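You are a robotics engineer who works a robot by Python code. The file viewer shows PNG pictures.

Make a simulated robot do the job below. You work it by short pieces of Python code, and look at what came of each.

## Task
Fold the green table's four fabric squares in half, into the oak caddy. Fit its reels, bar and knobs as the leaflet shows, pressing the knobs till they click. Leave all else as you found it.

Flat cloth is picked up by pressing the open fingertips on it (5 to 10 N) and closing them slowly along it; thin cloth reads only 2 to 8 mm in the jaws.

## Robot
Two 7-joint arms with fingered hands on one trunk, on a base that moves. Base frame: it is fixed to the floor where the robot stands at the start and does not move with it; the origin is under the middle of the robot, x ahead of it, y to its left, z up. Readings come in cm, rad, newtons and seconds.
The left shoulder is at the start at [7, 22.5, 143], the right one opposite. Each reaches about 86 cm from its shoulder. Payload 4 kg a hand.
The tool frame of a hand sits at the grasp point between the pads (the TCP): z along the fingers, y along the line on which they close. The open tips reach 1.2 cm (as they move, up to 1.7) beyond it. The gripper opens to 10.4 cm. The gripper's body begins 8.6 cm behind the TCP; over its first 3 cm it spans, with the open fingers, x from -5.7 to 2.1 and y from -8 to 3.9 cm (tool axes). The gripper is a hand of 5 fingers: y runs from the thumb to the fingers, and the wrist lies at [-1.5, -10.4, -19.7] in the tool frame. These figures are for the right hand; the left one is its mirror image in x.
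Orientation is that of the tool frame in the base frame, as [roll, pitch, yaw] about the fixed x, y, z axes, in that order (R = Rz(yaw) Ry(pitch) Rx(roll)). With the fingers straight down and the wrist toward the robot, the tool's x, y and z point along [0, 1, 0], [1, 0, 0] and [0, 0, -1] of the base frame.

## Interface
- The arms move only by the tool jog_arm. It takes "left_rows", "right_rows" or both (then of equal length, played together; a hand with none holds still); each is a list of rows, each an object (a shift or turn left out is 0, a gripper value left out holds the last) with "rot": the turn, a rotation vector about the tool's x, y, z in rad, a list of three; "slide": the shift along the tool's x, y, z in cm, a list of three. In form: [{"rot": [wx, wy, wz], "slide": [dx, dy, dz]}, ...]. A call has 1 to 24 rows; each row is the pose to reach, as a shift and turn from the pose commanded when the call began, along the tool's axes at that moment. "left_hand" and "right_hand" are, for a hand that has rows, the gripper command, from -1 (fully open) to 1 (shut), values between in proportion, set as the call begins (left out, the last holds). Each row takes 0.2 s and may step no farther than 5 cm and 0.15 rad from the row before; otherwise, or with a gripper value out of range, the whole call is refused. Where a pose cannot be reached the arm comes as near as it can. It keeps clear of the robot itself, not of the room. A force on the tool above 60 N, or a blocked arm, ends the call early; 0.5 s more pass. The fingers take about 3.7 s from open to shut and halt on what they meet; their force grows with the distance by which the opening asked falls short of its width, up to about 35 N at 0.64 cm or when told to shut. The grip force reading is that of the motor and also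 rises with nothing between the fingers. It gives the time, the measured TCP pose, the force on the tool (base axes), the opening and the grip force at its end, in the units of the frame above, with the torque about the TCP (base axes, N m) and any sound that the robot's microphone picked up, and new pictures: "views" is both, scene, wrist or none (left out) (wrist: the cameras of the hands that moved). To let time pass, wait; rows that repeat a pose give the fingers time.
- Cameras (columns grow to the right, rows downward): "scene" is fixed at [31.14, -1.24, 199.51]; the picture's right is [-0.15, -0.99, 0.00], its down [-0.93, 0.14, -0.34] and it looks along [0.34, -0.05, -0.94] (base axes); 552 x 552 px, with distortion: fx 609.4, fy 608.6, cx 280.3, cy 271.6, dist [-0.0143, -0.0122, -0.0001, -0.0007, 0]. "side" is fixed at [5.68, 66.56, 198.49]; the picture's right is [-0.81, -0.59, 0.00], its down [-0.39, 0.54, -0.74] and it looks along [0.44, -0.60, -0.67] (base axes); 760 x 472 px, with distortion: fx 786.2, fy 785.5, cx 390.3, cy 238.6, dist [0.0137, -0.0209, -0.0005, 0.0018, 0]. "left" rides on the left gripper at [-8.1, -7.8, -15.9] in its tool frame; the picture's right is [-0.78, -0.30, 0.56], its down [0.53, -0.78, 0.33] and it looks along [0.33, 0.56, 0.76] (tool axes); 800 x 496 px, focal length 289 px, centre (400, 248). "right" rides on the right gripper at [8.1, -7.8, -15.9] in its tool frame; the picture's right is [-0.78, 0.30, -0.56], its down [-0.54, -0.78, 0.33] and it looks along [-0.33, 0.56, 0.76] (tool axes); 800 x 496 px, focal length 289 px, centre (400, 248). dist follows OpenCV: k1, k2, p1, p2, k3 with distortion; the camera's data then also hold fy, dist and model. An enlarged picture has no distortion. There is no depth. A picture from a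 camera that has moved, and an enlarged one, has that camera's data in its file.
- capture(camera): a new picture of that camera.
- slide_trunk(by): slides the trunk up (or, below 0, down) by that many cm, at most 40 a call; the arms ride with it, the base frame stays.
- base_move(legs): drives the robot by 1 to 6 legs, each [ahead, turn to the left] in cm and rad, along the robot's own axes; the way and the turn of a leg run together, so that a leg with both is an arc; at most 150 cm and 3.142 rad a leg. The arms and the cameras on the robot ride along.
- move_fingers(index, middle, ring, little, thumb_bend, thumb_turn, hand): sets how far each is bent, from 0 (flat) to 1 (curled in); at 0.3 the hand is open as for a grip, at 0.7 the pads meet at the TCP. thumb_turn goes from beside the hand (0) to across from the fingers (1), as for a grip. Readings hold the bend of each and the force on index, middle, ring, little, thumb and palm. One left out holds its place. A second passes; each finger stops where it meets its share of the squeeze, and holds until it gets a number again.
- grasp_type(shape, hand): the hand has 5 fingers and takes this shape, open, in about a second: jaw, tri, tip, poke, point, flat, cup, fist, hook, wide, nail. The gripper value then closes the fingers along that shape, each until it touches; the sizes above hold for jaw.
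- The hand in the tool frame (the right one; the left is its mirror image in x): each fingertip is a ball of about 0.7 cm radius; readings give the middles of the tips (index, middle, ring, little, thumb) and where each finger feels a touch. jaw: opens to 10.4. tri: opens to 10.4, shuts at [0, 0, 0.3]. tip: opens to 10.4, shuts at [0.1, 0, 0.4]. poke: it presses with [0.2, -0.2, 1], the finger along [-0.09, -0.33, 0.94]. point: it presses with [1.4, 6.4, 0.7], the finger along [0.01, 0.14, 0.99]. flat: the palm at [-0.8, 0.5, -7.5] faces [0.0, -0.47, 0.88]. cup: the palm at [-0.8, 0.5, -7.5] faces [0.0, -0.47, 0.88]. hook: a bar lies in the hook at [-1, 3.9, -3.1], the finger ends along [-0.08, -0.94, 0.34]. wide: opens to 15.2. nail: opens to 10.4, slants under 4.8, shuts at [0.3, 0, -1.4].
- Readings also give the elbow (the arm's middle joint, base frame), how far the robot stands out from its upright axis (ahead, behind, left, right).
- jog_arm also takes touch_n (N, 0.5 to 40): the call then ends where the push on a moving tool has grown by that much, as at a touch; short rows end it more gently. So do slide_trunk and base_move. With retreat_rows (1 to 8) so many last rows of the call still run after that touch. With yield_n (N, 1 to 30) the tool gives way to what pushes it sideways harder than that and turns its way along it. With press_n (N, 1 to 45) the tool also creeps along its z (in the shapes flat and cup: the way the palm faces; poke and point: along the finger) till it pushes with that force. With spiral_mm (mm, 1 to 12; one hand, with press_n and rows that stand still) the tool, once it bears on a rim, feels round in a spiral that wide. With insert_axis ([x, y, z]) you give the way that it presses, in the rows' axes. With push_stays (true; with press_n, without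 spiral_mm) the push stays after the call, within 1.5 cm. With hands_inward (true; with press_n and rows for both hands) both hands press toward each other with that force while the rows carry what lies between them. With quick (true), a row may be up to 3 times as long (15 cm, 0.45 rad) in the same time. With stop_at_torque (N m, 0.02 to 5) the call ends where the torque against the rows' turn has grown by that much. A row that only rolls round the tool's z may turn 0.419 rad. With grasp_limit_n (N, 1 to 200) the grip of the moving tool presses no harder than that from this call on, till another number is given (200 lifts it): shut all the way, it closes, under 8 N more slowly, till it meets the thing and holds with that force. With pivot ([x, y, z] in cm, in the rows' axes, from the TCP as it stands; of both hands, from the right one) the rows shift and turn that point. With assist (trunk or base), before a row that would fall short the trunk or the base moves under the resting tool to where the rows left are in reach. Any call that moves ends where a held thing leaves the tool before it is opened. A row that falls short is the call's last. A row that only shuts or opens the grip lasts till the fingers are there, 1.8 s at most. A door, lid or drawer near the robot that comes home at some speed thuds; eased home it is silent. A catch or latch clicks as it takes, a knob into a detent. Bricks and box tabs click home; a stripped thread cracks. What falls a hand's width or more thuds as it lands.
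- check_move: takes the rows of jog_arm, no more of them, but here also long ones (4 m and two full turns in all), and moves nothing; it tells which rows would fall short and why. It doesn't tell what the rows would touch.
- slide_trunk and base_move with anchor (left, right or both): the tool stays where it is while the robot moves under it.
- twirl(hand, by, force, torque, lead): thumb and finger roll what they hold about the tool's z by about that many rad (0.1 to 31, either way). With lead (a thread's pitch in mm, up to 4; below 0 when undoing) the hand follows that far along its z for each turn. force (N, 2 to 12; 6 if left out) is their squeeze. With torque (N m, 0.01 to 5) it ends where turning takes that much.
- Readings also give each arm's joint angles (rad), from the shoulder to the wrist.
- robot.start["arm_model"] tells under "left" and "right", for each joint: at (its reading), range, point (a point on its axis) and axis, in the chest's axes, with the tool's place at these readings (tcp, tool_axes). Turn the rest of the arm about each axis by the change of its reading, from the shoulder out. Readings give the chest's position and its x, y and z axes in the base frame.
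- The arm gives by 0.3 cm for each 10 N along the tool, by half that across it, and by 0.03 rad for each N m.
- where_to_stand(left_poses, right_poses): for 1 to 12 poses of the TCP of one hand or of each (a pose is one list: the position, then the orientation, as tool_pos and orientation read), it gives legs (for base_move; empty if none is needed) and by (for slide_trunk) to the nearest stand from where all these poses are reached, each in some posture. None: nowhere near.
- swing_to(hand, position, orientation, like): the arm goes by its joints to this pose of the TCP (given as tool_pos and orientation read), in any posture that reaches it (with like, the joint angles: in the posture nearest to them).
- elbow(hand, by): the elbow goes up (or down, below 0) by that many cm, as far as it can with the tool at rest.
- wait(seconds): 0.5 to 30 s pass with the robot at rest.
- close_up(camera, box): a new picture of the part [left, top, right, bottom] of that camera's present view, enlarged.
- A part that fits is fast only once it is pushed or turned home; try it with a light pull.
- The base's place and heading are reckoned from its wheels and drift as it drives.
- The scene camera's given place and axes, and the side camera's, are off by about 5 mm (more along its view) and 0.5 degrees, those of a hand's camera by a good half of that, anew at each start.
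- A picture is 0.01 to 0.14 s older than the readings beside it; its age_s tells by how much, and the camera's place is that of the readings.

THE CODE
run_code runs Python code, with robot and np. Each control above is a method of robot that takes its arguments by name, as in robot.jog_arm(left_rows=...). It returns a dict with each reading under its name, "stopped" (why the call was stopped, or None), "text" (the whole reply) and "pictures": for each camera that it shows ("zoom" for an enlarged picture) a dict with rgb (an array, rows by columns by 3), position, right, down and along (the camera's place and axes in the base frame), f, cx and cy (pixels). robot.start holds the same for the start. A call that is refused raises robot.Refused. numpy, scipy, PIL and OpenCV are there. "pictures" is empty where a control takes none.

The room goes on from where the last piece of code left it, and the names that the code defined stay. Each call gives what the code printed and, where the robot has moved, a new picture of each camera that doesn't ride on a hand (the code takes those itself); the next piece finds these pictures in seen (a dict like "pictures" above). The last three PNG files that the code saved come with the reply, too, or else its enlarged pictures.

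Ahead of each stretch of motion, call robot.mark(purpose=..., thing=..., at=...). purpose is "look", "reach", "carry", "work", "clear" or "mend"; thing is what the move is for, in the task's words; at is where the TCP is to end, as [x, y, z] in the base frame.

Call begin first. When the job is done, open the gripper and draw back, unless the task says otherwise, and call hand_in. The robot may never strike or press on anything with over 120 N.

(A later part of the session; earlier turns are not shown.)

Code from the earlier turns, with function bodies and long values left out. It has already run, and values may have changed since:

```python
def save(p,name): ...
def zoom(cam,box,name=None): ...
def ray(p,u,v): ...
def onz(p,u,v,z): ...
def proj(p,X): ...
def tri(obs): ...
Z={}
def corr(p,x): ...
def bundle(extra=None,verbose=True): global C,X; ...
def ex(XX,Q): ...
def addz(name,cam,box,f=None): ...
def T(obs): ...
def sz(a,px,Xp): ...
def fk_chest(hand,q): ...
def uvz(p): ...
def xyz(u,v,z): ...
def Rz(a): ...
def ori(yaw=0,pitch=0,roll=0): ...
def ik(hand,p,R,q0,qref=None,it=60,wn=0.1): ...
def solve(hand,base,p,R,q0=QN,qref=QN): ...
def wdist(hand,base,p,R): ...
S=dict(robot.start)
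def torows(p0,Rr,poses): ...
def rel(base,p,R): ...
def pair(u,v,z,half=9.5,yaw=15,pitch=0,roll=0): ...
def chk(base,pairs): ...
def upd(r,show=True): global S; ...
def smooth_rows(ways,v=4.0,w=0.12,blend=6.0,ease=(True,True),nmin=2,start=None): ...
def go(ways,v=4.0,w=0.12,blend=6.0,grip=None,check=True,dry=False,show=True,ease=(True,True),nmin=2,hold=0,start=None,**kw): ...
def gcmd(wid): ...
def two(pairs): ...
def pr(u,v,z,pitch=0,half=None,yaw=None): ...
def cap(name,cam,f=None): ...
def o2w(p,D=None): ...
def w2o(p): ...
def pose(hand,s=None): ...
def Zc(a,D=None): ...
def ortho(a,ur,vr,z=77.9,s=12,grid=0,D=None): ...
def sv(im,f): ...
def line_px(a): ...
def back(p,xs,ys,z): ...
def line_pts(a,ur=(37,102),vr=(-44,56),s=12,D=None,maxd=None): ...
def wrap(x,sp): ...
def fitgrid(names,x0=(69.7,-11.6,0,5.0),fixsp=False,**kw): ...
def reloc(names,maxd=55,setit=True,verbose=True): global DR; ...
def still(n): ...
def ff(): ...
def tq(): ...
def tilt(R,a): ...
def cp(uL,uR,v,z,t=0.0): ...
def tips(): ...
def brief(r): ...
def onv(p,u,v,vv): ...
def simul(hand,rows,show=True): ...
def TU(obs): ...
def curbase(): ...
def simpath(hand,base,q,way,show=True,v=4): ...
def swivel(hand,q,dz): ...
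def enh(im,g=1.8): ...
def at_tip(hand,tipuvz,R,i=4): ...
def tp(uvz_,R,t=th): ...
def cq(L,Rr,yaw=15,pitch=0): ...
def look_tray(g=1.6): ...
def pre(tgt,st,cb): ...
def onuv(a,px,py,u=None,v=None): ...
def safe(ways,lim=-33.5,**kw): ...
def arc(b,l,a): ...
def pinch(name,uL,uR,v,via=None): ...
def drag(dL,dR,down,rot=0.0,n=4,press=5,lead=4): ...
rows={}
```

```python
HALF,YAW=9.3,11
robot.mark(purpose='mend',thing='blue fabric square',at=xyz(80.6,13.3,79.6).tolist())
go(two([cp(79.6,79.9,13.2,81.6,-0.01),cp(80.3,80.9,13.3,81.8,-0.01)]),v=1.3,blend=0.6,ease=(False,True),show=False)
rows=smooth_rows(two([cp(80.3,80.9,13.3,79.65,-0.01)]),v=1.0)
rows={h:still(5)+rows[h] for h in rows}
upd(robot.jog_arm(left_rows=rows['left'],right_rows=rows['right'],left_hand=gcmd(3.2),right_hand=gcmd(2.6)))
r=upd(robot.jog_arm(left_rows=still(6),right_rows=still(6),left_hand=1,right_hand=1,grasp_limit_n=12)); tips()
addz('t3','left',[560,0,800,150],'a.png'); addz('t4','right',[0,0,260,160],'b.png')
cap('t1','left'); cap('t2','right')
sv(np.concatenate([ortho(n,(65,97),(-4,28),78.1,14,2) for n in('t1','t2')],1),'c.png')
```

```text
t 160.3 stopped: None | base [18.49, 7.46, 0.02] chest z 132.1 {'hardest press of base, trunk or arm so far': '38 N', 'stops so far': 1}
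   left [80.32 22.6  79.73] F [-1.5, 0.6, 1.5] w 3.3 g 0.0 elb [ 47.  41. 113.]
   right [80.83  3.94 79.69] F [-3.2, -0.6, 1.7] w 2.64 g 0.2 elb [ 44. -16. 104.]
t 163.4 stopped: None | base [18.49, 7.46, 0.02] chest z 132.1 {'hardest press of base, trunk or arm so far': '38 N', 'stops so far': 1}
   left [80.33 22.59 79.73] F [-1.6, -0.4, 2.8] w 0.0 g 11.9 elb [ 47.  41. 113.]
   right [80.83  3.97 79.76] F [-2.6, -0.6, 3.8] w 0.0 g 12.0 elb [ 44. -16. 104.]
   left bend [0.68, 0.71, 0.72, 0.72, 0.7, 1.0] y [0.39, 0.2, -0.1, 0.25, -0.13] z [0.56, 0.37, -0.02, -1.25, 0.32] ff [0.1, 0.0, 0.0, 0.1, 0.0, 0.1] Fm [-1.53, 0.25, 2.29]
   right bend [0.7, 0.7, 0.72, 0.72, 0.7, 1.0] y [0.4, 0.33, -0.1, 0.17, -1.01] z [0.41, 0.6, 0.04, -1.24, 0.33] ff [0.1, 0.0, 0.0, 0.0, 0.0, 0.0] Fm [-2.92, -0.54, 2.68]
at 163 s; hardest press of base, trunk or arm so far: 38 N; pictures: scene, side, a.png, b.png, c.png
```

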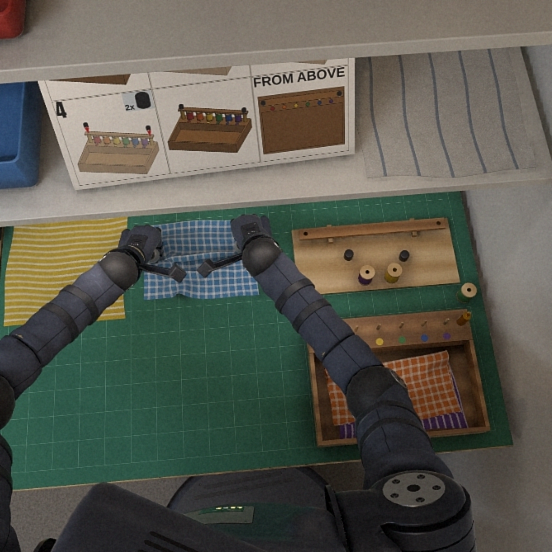

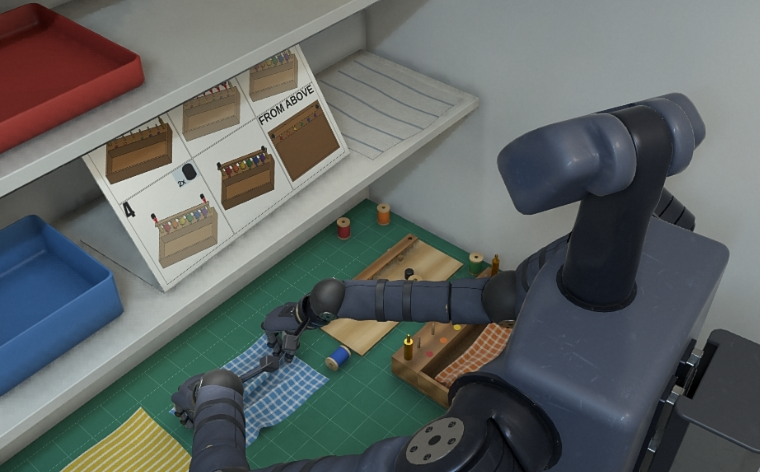

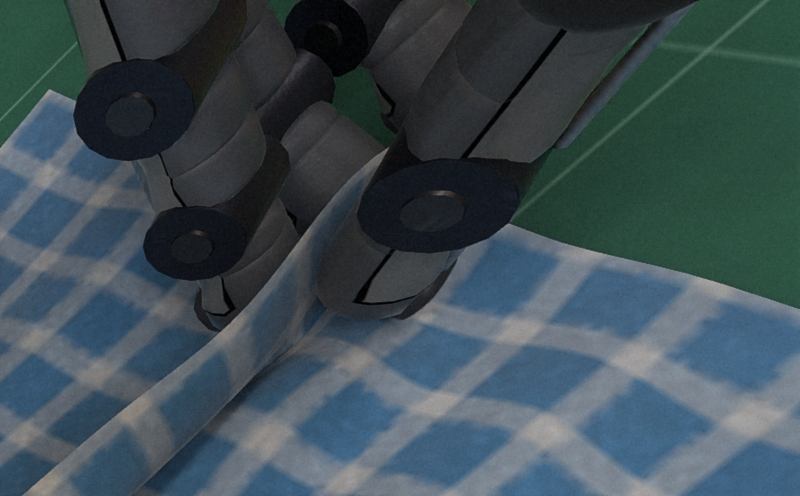

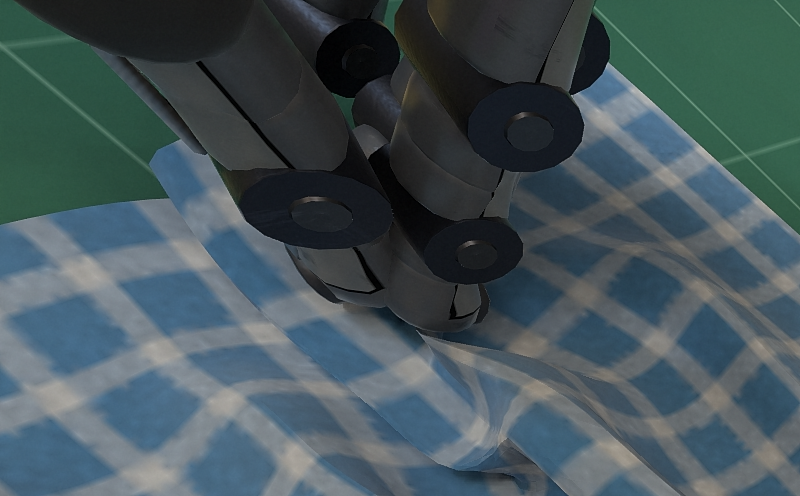

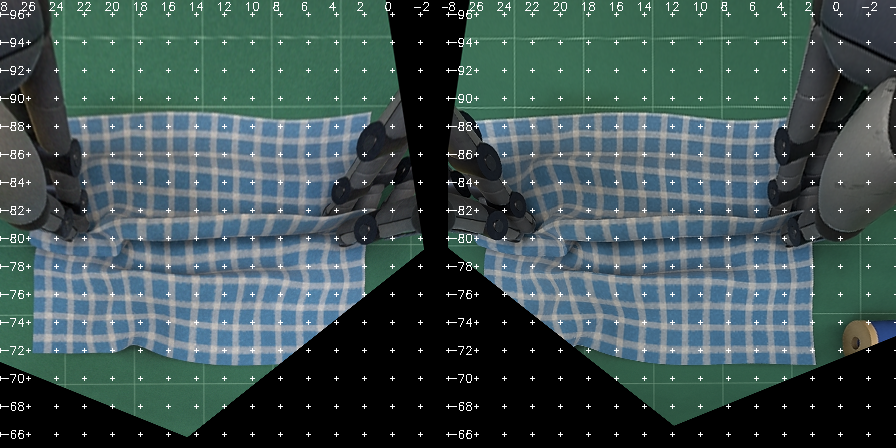

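```python
robot.mark(purpose='mend',thing='blue fabric square',at=xyz(80.7,22.6,79.45).tolist())
def Lp(u,z,t=-0.015,v=22.7): return xyz(u,v,z),tilt(ori(-YAW),t)
rows=smooth_rows({'left':[Lp(80.0,81.6)]},v=1.2,ease=(False,True))['left']
rows+= [rows[-1]]*5
p0,Q0=pose('left'); rows+=torows(p0,Q0,[Lp(79.7,81.0),Lp(79.6,80.0),Lp(79.6,79.5),Lp(79.6,79.42)])
upd(robot.jog_arm(left_rows=rows,left_hand=gcmd(4.6)))
p0,Q0=pose('left'); dd=Q0.T@xyz(1.1,0,0)
r=upd(robot.jog_arm(left_rows=[{'slide':(dd*min(k/8,1)).tolist()} for k in range(1,11)],left_hand=1,grasp_limit_n=12)); tips()
addz('t4','right',[0,0,260,160],'b.png')
cap('t1','left'); cap('t2','right')
sv(np.concatenate([ortho(n,(65,97),(-4,28),78.1,14,2) for n in('t1','t2')],1),'c.png')
```

```text
t 166.0 stopped: None | base [18.49, 7.46, 0.02] chest z 132.06 {'hardest press of base, trunk or arm so far': '38 N', 'stops so far': 1}
   left [79.58 22.74 79.37] F [-1.3, 0.7, 1.1] w 4.33 g 0.0 elb [ 47.  42. 113.]
   right [80.84  3.97 79.75] F [-2.7, -0.5, 4.0] w 0.0 g 12.1 elb [ 44. -16. 104.]
t 168.5 stopped: None | base [18.49, 7.46, 0.02] chest z 132.04 {'hardest press of base, trunk or arm so far': '38 N', 'stops so far': 1}
   left [80.65 22.75 79.41] F [-2.3, 1.8, -1.0] w 0.0 g 12.3 elb [ 48.  41. 113.]
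   right [80.82  3.96 79.76] F [-2.5, -0.6, 3.6] w 0.0 g 12.0 elb [ 44. -16. 104.]
   left bend [0.7, 0.71, 0.72, 0.72, 0.7, 1.0] y [0.33, 0.18, 0.03, 0.17, -0.95] z [0.4, 0.32, -0.02, -1.25, 0.36] ff [0.0, 0.0, 0.0, 0.0, 0.0, 0.0] Fm [-2.99, 1.5, -0.54]
   right bend [0.7, 0.7, 0.72, 0.72, 0.7, 1.0] y [0.4, 0.33, -0.1, 0.17, -1.01] z [0.41, 0.6, 0.04, -1.24, 0.33] ff [0.1, 0.0, 0.1, 0.0, 0.0, 0.0] Fm [-2.49, -0.56, 3.71]
at 169 s; hardest press of base, trunk or arm so far: 38 N; pictures: scene, side, b.png, c.png
```

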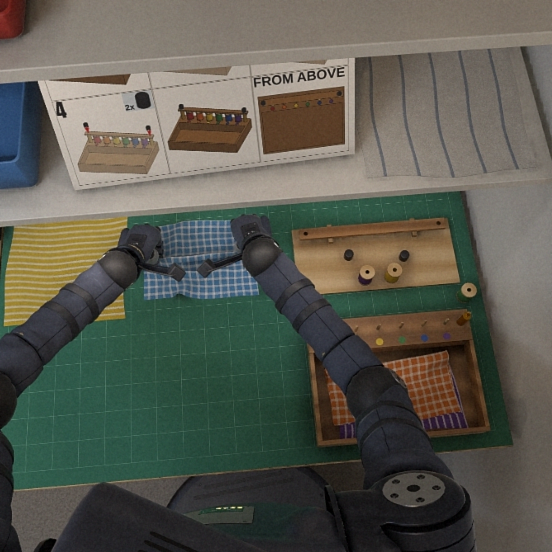

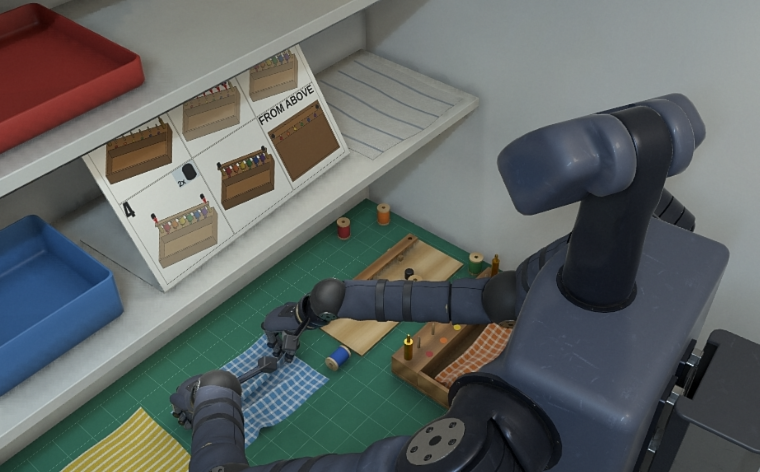

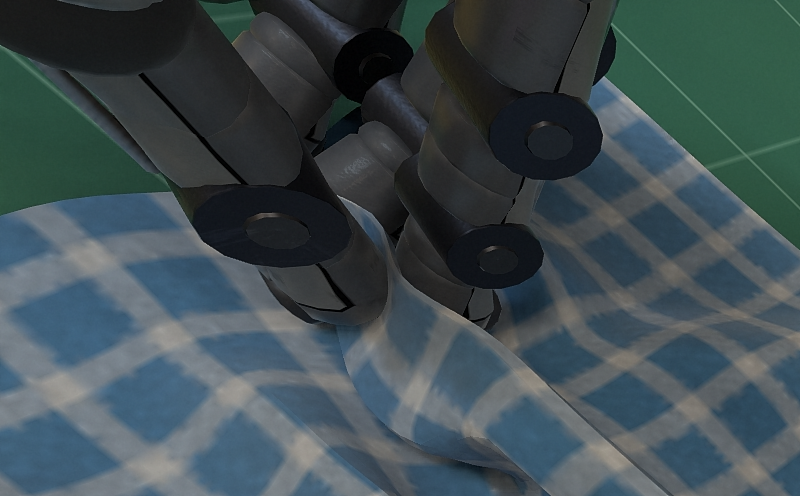

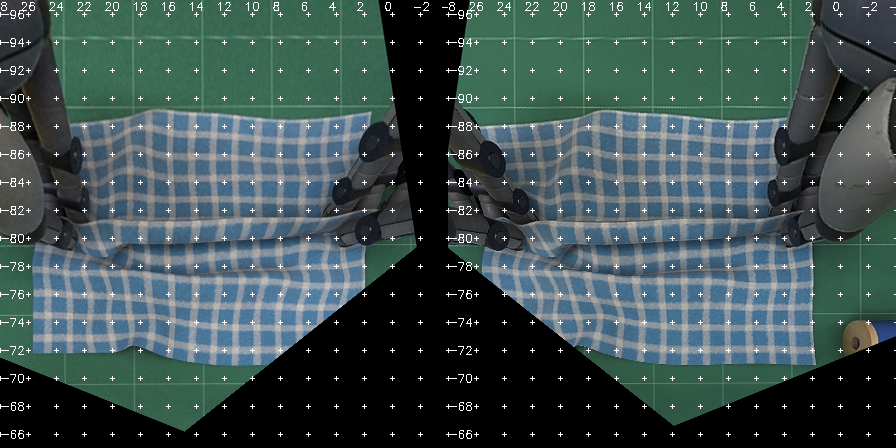

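```python
robot.mark(purpose='carry',thing='blue fabric square',at=xyz(55,-23,96).tolist())
ways=two([pr(80.2,14,87.5),pr(73,14,92.5),pr(61.5,12,98.5)])
safe(ways,v=3,blend=3); print(S['right_joint angles'])
cb=curbase()
for leg in([-9,-0.36],[-9,-0.5],[-9,-0.6]):
    st=arc(cb,*leg); print(np.round(st,1))
    for i,h in enumerate(('left','right')):
        simpath(h,st,np.array(S[h+'_joint angles']),[pr(54,-23,99)[i],pr(55,-23,92)[i],pr(47,-23,85)[i]])
addz('t','side',[220,330,460,472],'c.png'); cap('t1','left','a.png'); cap('t2','right','b.png');
```

```text
right elbow min v -22.5 min z 102.0 end elbow [ 36. -23. 102.] wrist min v -0.8 maxerr 0.0 q [ 0.24  0.35 -0.63  2.25  0.07 -1.68  0.64]
t 171.4 stopped: None | base [18.49, 7.46, 0.02] chest z 132.03 {'hardest press of base, trunk or arm so far': '38 N', 'stops so far': 1}
   left [61.52 21.5  98.48] F [-0.6, -0.4, -0.9] w 0.0 g 11.8 elb [ 42.  54. 118.]
   right [61.49  2.83 98.48] F [-1.2, -0.5, 0.9] w 0.0 g 12.0 elb [ 37. -23. 102.]
[0.265, 0.375, -0.656, 2.248, 0.091, -1.686, 0.679]
[  9.    8.8 -18.9 132. ]
l from [54.  6. 99.] elb minv 20.0 minz 109.0 end [ 43.  20. 109.] err 0.0 q4 1.45 2.16 q2min -0.04 q6 -1.65 q [ 0.8  -0.04 -1.62  1.45  0.16 -1.52  1.66]
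r from [ 48. -12.  98.] elb minv -38.1 minz 103.0 end [  6. -37. 108.] err 0.0 q4 1.69 2.24 q2min 0.41 q6 -1.66 q [ 0.04  0.77 -0.32  1.73  0.83 -0.87 -0.15]
[  9.1   9.4 -26.9 132. ]
l from [54.  0. 99.] elb minv 19.4 minz 109.0 end [ 46.  19. 109.] err 0.0 q4 1.54 2.16 q2min 0.08 q6 -1.7 q [ 0.79  0.08 -1.58  1.54  0.15 -1.58  1.73]
r from [ 45. -16.  98.] elb minv -35.8 minz 103.0 end [  6. -34. 106.] err 0.0 q4 1.56 2.23 q2min 0.4 q6 -1.65 q [ 0.24  0.65 -0.47  1.63  0.83 -0.93 -0.24]
[  9.3   9.8 -32.7 132. ]
l from [52. -4. 99.] elb minv 18.7 minz 109.0 end [ 48.  19. 109.] err 0.0 q4 1.6 2.16 q2min 0.17 q6 -1.73 q [ 0.78  0.17 -1.55  1.6   0.15 -1.63  1.78]
r from [ 42. -19.  98.] elb minv -34.3 minz 103.0 end [  6. -33. 106.] err 0.0 q4 1.46 2.22 q2min 0.39 q6 -1.65 q [ 0.36  0.56 -0.56  1.54  0.83 -0.96 -0.31]
at 172 s; hardest press of base, trunk or arm so far: 38 N; pictures: scene, side, c.png, a.png, b.png
```

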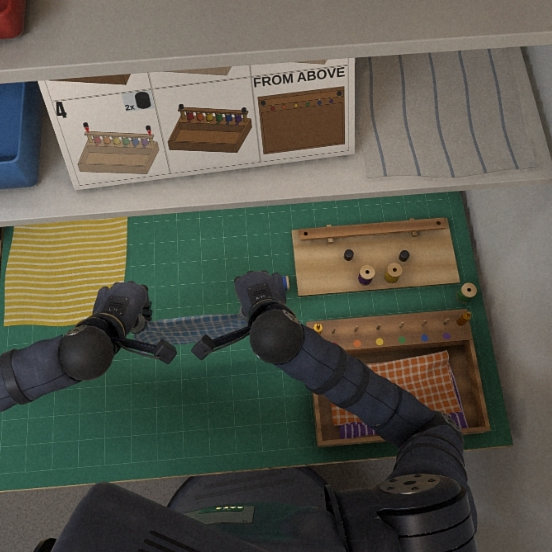

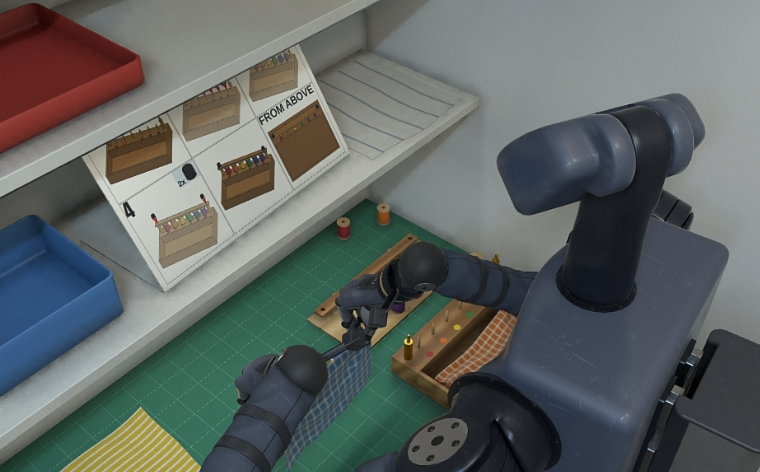

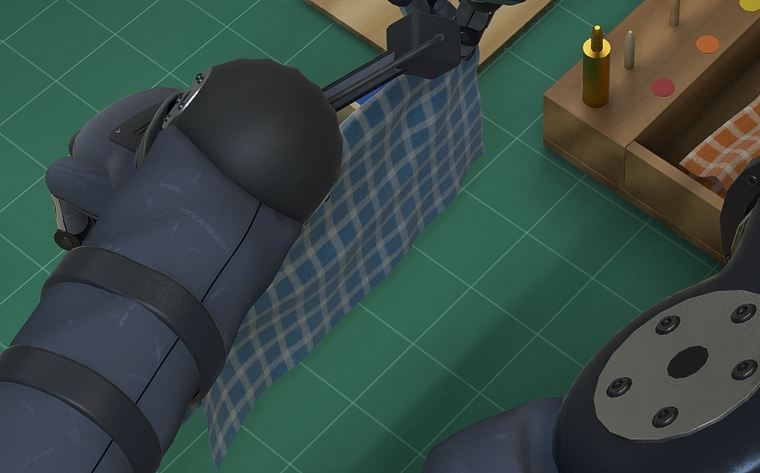

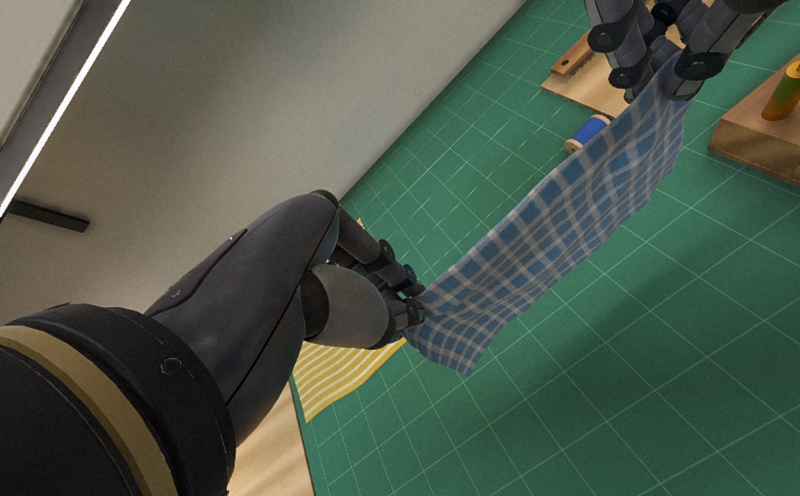

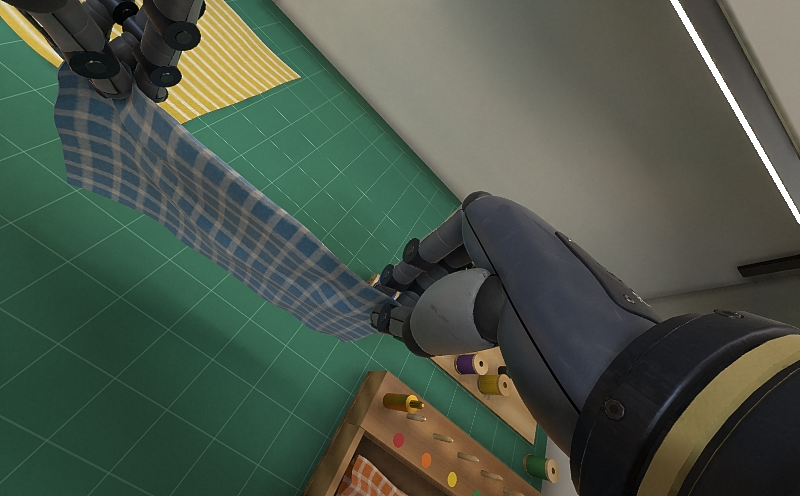

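```python
print('nearL',TU([('t1',466,377),('t2',67,182)]),'nearR',TU([('t1',676,170),('t2',345,342)]))
upd(robot.base_move(legs=[[-9,-0.6]]))
cap('t1','left','a.png'); cap('t2','right','b.png'); reloc(['t1','t2'])
addz('t','side',[330,290,560,472],'c.png')
for dz in(0,-1,-2):
    q=swivel('right',np.array(S['right_joint angles']),dz) if dz else np.array(S['right_joint angles']); print(dz,q.round(2))
    simpath('right',curbase(),q,[pr(54,-23,99)[1],pr(55,-23,92)[1],pr(47,-23,85)[1]])
```

```text
nearL (array([58.2, 25.2, 85.4]), [0.03, 0.03]) nearR (array([61.1,  0.3, 86.5]), [0.28, 0.28])
t 174.8 stopped: None | base [9.39, 9.89, -0.575] chest z 132.04 {'hardest press of base, trunk or arm so far': '38 N', 'stops so far': 1}
   left [52.24 -3.93 98.51] F [-0.8, 1.4, -0.2] w 0.0 g 12.1 elb [ 55.  34. 118.]
   right [ 41.77 -19.39  98.5 ] F [-1.5, 0.7, 0.5] w 0.0 g 11.6 elb [  7. -27. 102.]
reloc ['t1', 't2'] 3707 3663 D [-0.203 -0.064  0.008] inl 0.72 change at caddy [ 0.03 -0.09]
0 [ 0.27  0.37 -0.66  2.25  0.09 -1.69  0.68]
r from [ 42. -19.  99.] elb minv -34.4 minz 103.0 end [  6. -33. 106.] err 0.0 q4 1.46 2.22 q2min 0.39 q6 -1.65 q [ 0.36  0.55 -0.56  1.54  0.83 -0.96 -0.3 ]
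-1 [ 0.22  0.31 -0.6   2.25  0.04 -1.69  0.59]
r from [ 42. -19.  99.] elb minv -32.9 minz 102.0 end [  6. -31. 105.] err 0.0 q4 1.46 2.22 q2min 0.32 q6 -1.66 q [ 0.33  0.5  -0.47  1.54  0.79 -1.01 -0.36]
-2 [ 0.16  0.23 -0.53  2.25 -0.01 -1.7   0.49]
r from [ 42. -19.  99.] elb minv -31.1 minz 101.0 end [  7. -29. 104.] err 0.0 q4 1.46 2.22 q2min 0.24 q6 -1.67 q [ 0.29  0.43 -0.37  1.54  0.75 -1.07 -0.42]
at 175 s; hardest press of base, trunk or arm so far: 38 N; pictures: scene, side, a.png, b.png, c.png
```

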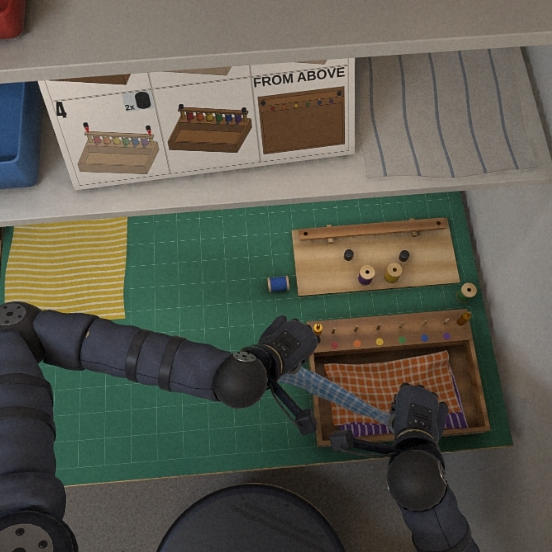

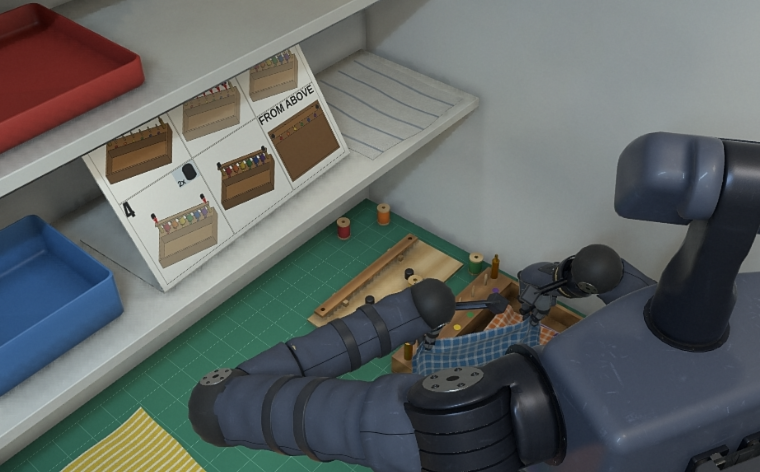

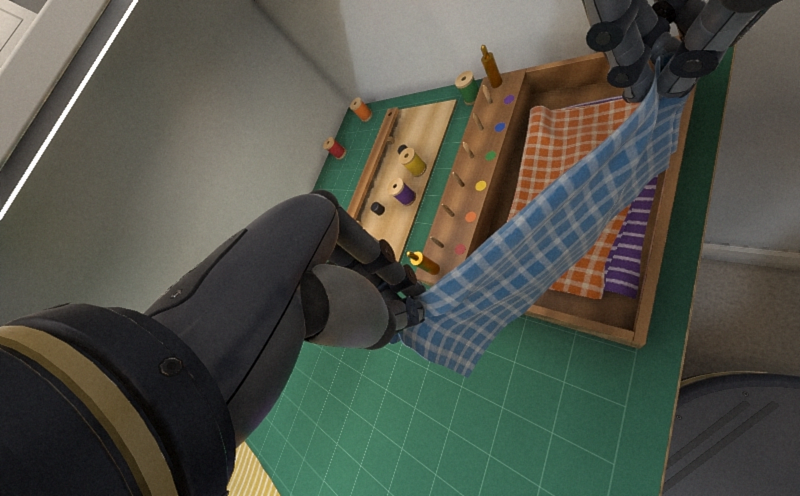

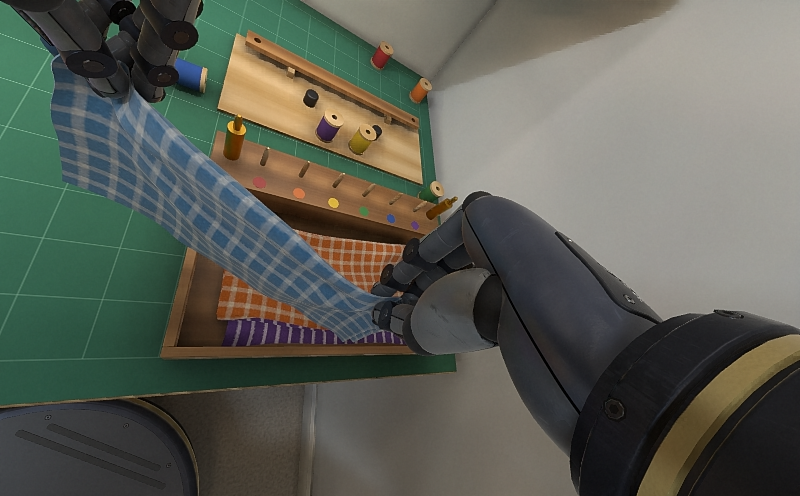

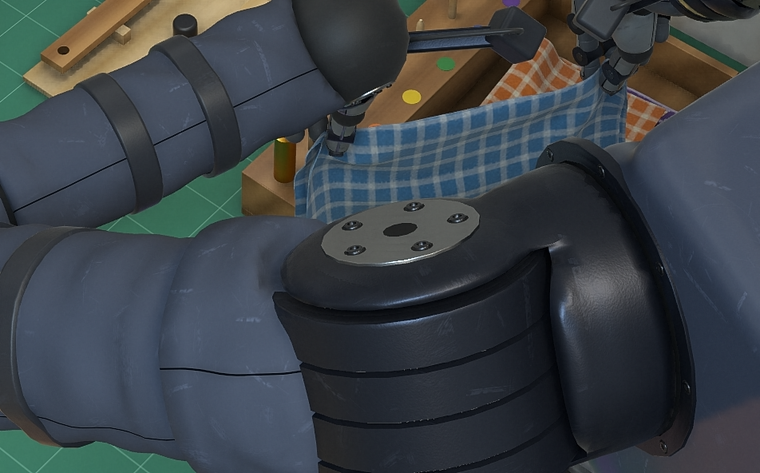

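```python
upd(robot.elbow(hand='right',by=-2),False)
ways=two([pr(51.5,-22.5,99.2),pr(56.0,-23.5,96.5)])
safe(ways,v=2.8,blend=4); print(S['right_joint angles'])
cap('t1','left'); cap('t2','right')
addz('t3','left',[380,20,760,390]); addz('t4','right',[40,50,440,400]); addz('t','scene',[305,300,495,460])
sv(enh(Z['t3']['rgb'],1.4),'a.png'); sv(enh(Z['t4']['rgb'],1.4),'b.png'); sv(enh(Z['t']['rgb'],1.5),'c.png')
```

```text
right elbow min v -31.9 min z 100.9 end elbow [ 17. -31. 108.] wrist min v -36.3 maxerr 0.0 q [ 0.63  0.34 -0.43  1.44  0.75 -1.28 -0.32]
t 178.4 stopped: None | base [9.39, 9.9, -0.575] chest z 132.09 {'hardest press of base, trunk or arm so far': '38 N', 'stops so far': 1}
   left [ 56.04 -14.32  96.49] F [-1.9, 1.3, -0.6] w 0.0 g 12.1 elb [ 53.  19. 114.]
   right [ 56.05 -32.89  96.57] F [-1.5, -0.5, -0.1] w 0.0 g 12.0 elb [ 17. -31. 108.]
[0.635, 0.339, -0.431, 1.438, 0.74, -1.286, -0.314]
at 179 s; hardest press of base, trunk or arm so far: 38 N; pictures: scene, side, a.png, b.png, c.png
```

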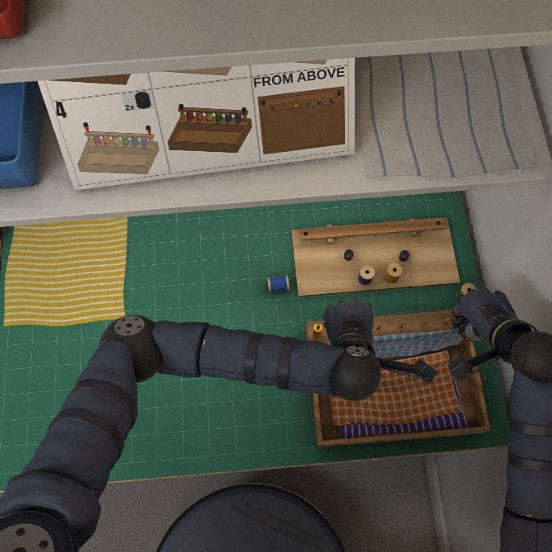

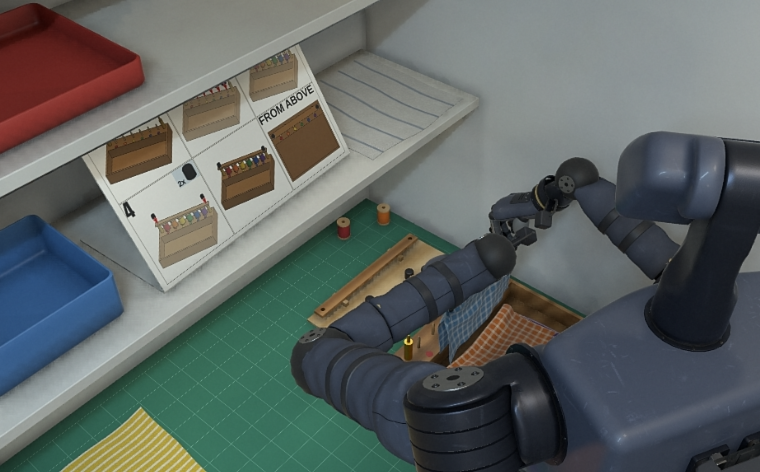

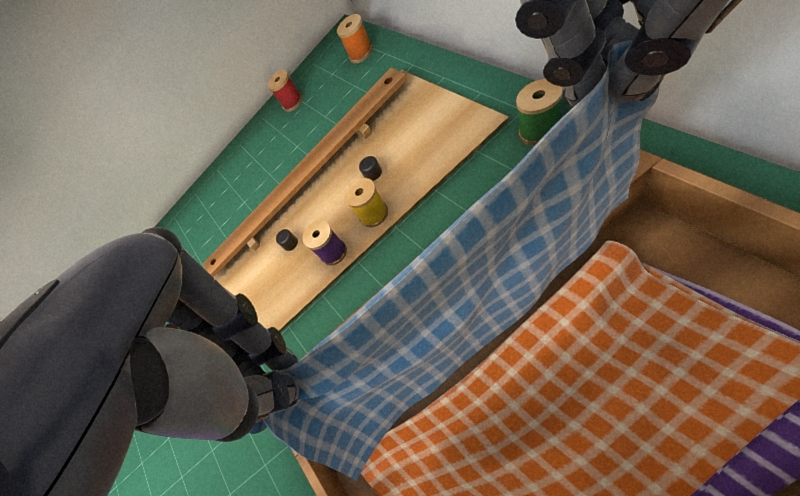

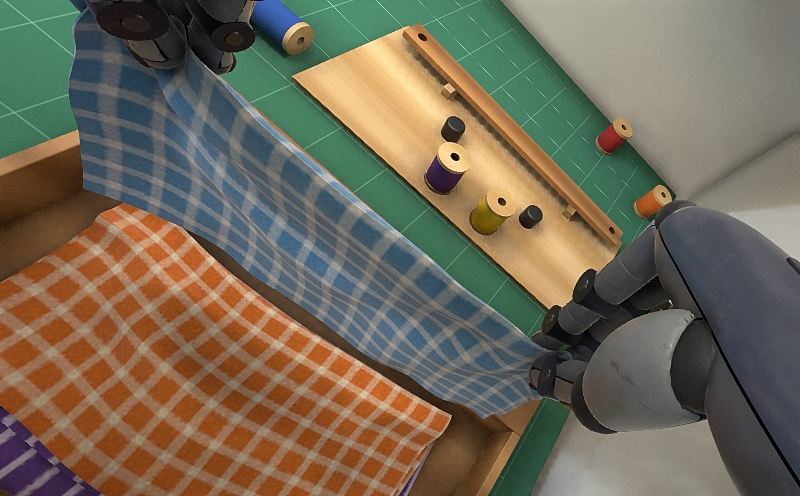

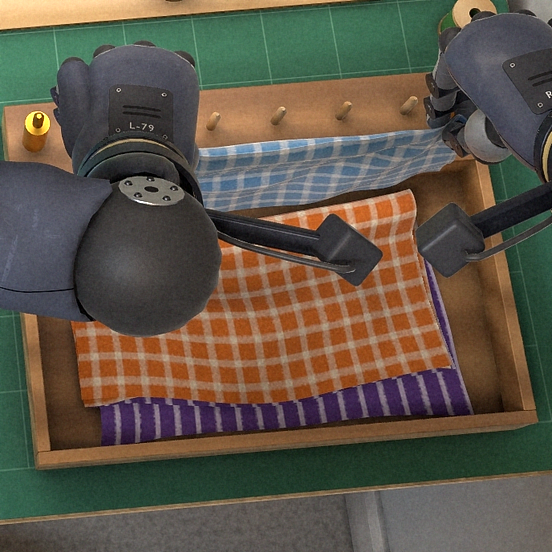

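```python
print('nearL',TU([('t3',356,481),('t4',84,189)]),'nearR',TU([('t3',627,203),('t4',483,418)]))
print('orange crest R',TU([('t3',609,241),('t4',450,415)]),'L',TU([('t3',363,469),('t4',125,203)]))
addz('t','side',[420,260,560,400]); sv(enh(Z['t']['rgb'],1.6),'c.png')
```

```text
nearL (array([ 52.2, -10.9,  84.3]), [0.0, 0.0]) nearR (array([ 55.9, -35.7,  83. ]), [0.04, 0.04])
orange crest R (array([ 55.2, -34.1,  81.1]), [0.0, 0.0]) L (array([ 53.3, -10.9,  81.4]), [0.15, 0.15])
at 179 s; hardest press of base, trunk or arm so far: 38 N; pictures: c.png
```

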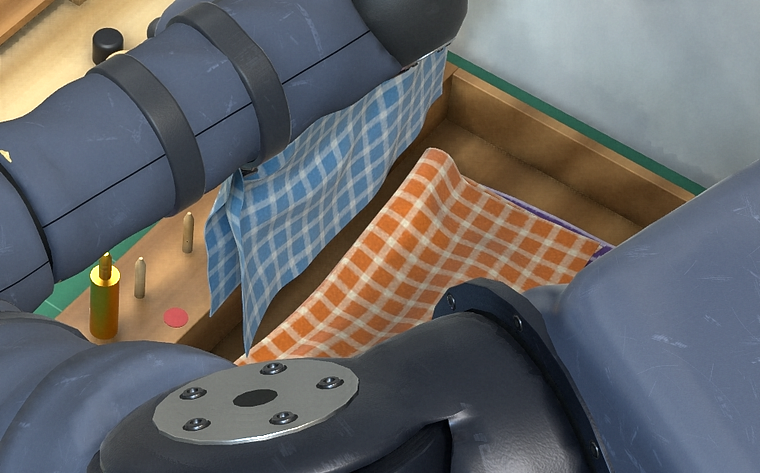

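```python
robot.mark(purpose='carry',thing='blue fabric square',at=xyz(47,-23.5,84.5).tolist())
ways=two([cq((58.3,-14.2,94.2),(55.8,-32.8,94.8),11),cq((56.3,-14.2,92.6),(54.8,-32.8,93.2),11),cq((54.8,-14.2,91.0),(54.6,-32.8,91.4),11),cq((47.0,-14.1,84.5),(47.0,-32.9,84.5),11)])
safe(ways,v=1.3,blend=0.8); look_tray(1.3)
```

```text
right elbow min v -31.4 min z 103.9 end elbow [  7. -30. 104.] wrist min v -36.4 maxerr 0.0 q [ 0.3   0.45 -0.39  1.51  0.77 -1.04 -0.43]
t 182.9 stopped: None | base [9.39, 9.89, -0.575] chest z 132.02 {'hardest press of base, trunk or arm so far': '38 N', 'stops so far': 1}
   left [ 46.95 -14.15  84.46] F [-0.5, 1.7, 1.8] w 0.0 g 11.7 elb [ 47.  18. 108.]
   right [ 47.03 -32.92  84.43] F [-0.1, -0.3, 1.1] w 0.0 g 11.9 elb [  7. -30. 104.]
at 183 s; hardest press of base, trunk or arm so far: 38 N; pictures: scene, side, a.png, b.png, c.png
```

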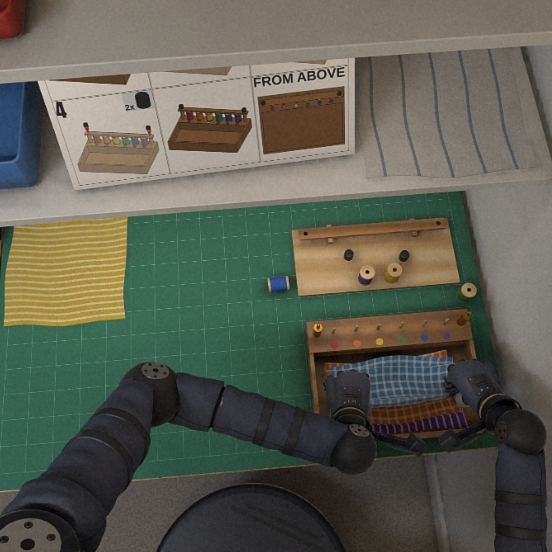

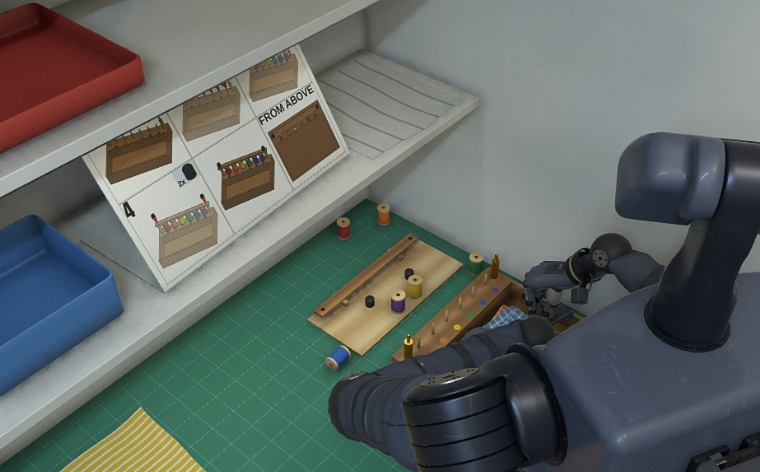

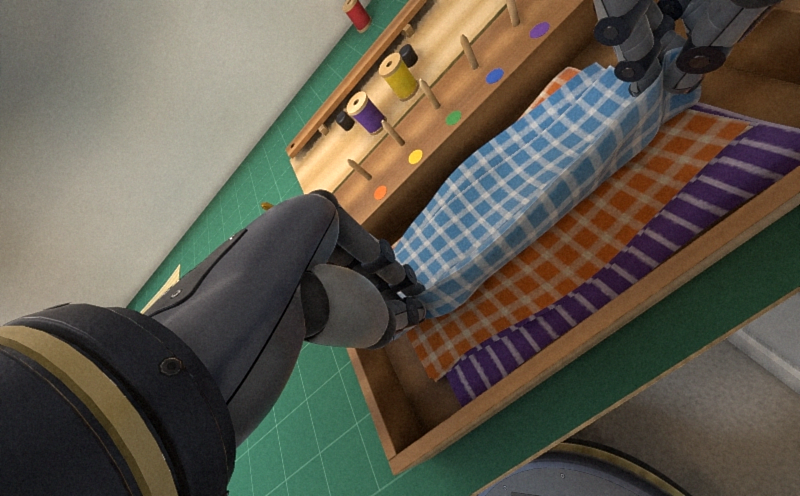

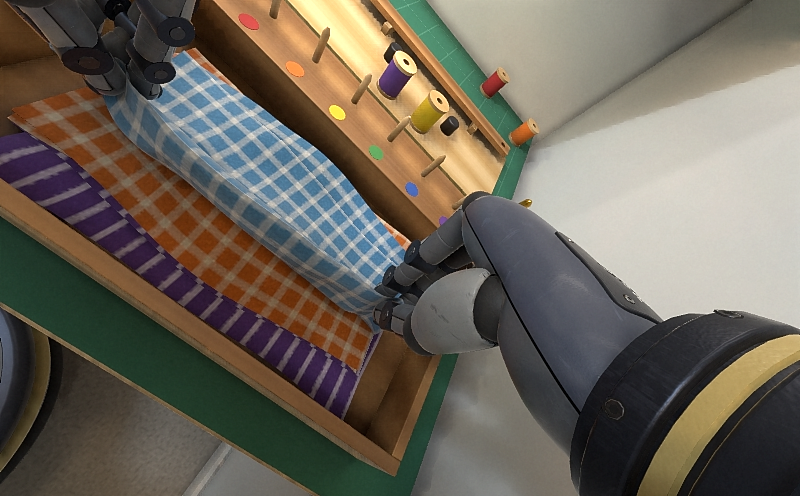

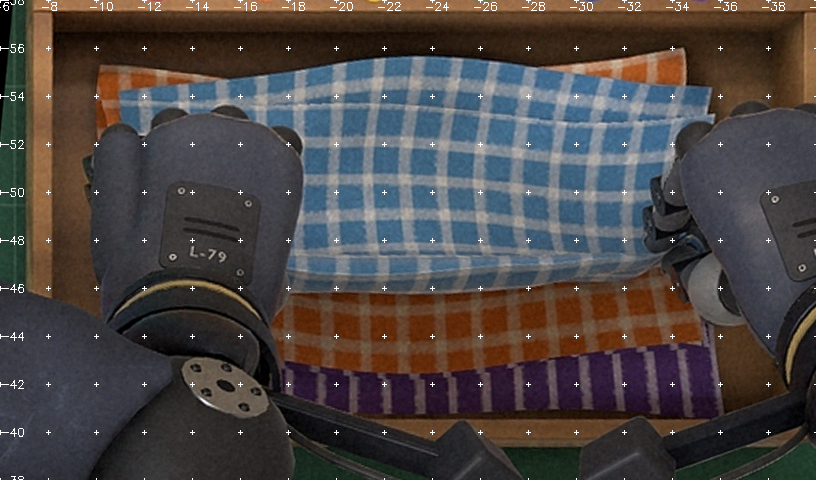

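```python
robot.mark(purpose='work',thing='blue fabric square',at=xyz(42,-23.5,84.3).tolist())
ways=two([cq((46.5,-14.2,84.0),(46.5,-32.8,84.0),12,-2),cq((45.0,-14.2,84.0),(45.0,-32.8,84.0),12,-5),cq((41.8,-14.2,84.3),(41.8,-32.8,84.3),13,-10),cq((42.5,-14.2,88.5),(42.5,-32.8,88.5),12,-4)])
safe(ways,v=0.75,blend=0.5,grip=gcmd(2.1)); look_tray(1.3)
```

```text
right elbow min v -31.4 min z 103.7 end elbow [  4. -31. 105.] wrist min v -36.3 maxerr 0.0 q [ 0.24  0.54 -0.35  1.73  0.78 -1.22 -0.34]
t 186.2 stopped: None | base [9.39, 9.89, -0.575] chest z 132.06 {'hardest press of base, trunk or arm so far': '38 N', 'stops so far': 1}
   left [ 42.48 -14.13  88.53] F [-2.4, 0.8, -2.0] w 2.07 g 0.1 elb [ 47.  17. 108.]
   right [ 42.5  -32.85  88.51] F [-1.1, 1.0, 0.7] w 2.2 g 0.2 elb [  3. -32. 105.]
at 186 s; hardest press of base, trunk or arm so far: 38 N; pictures: scene, side, a.png, b.png, c.png
```

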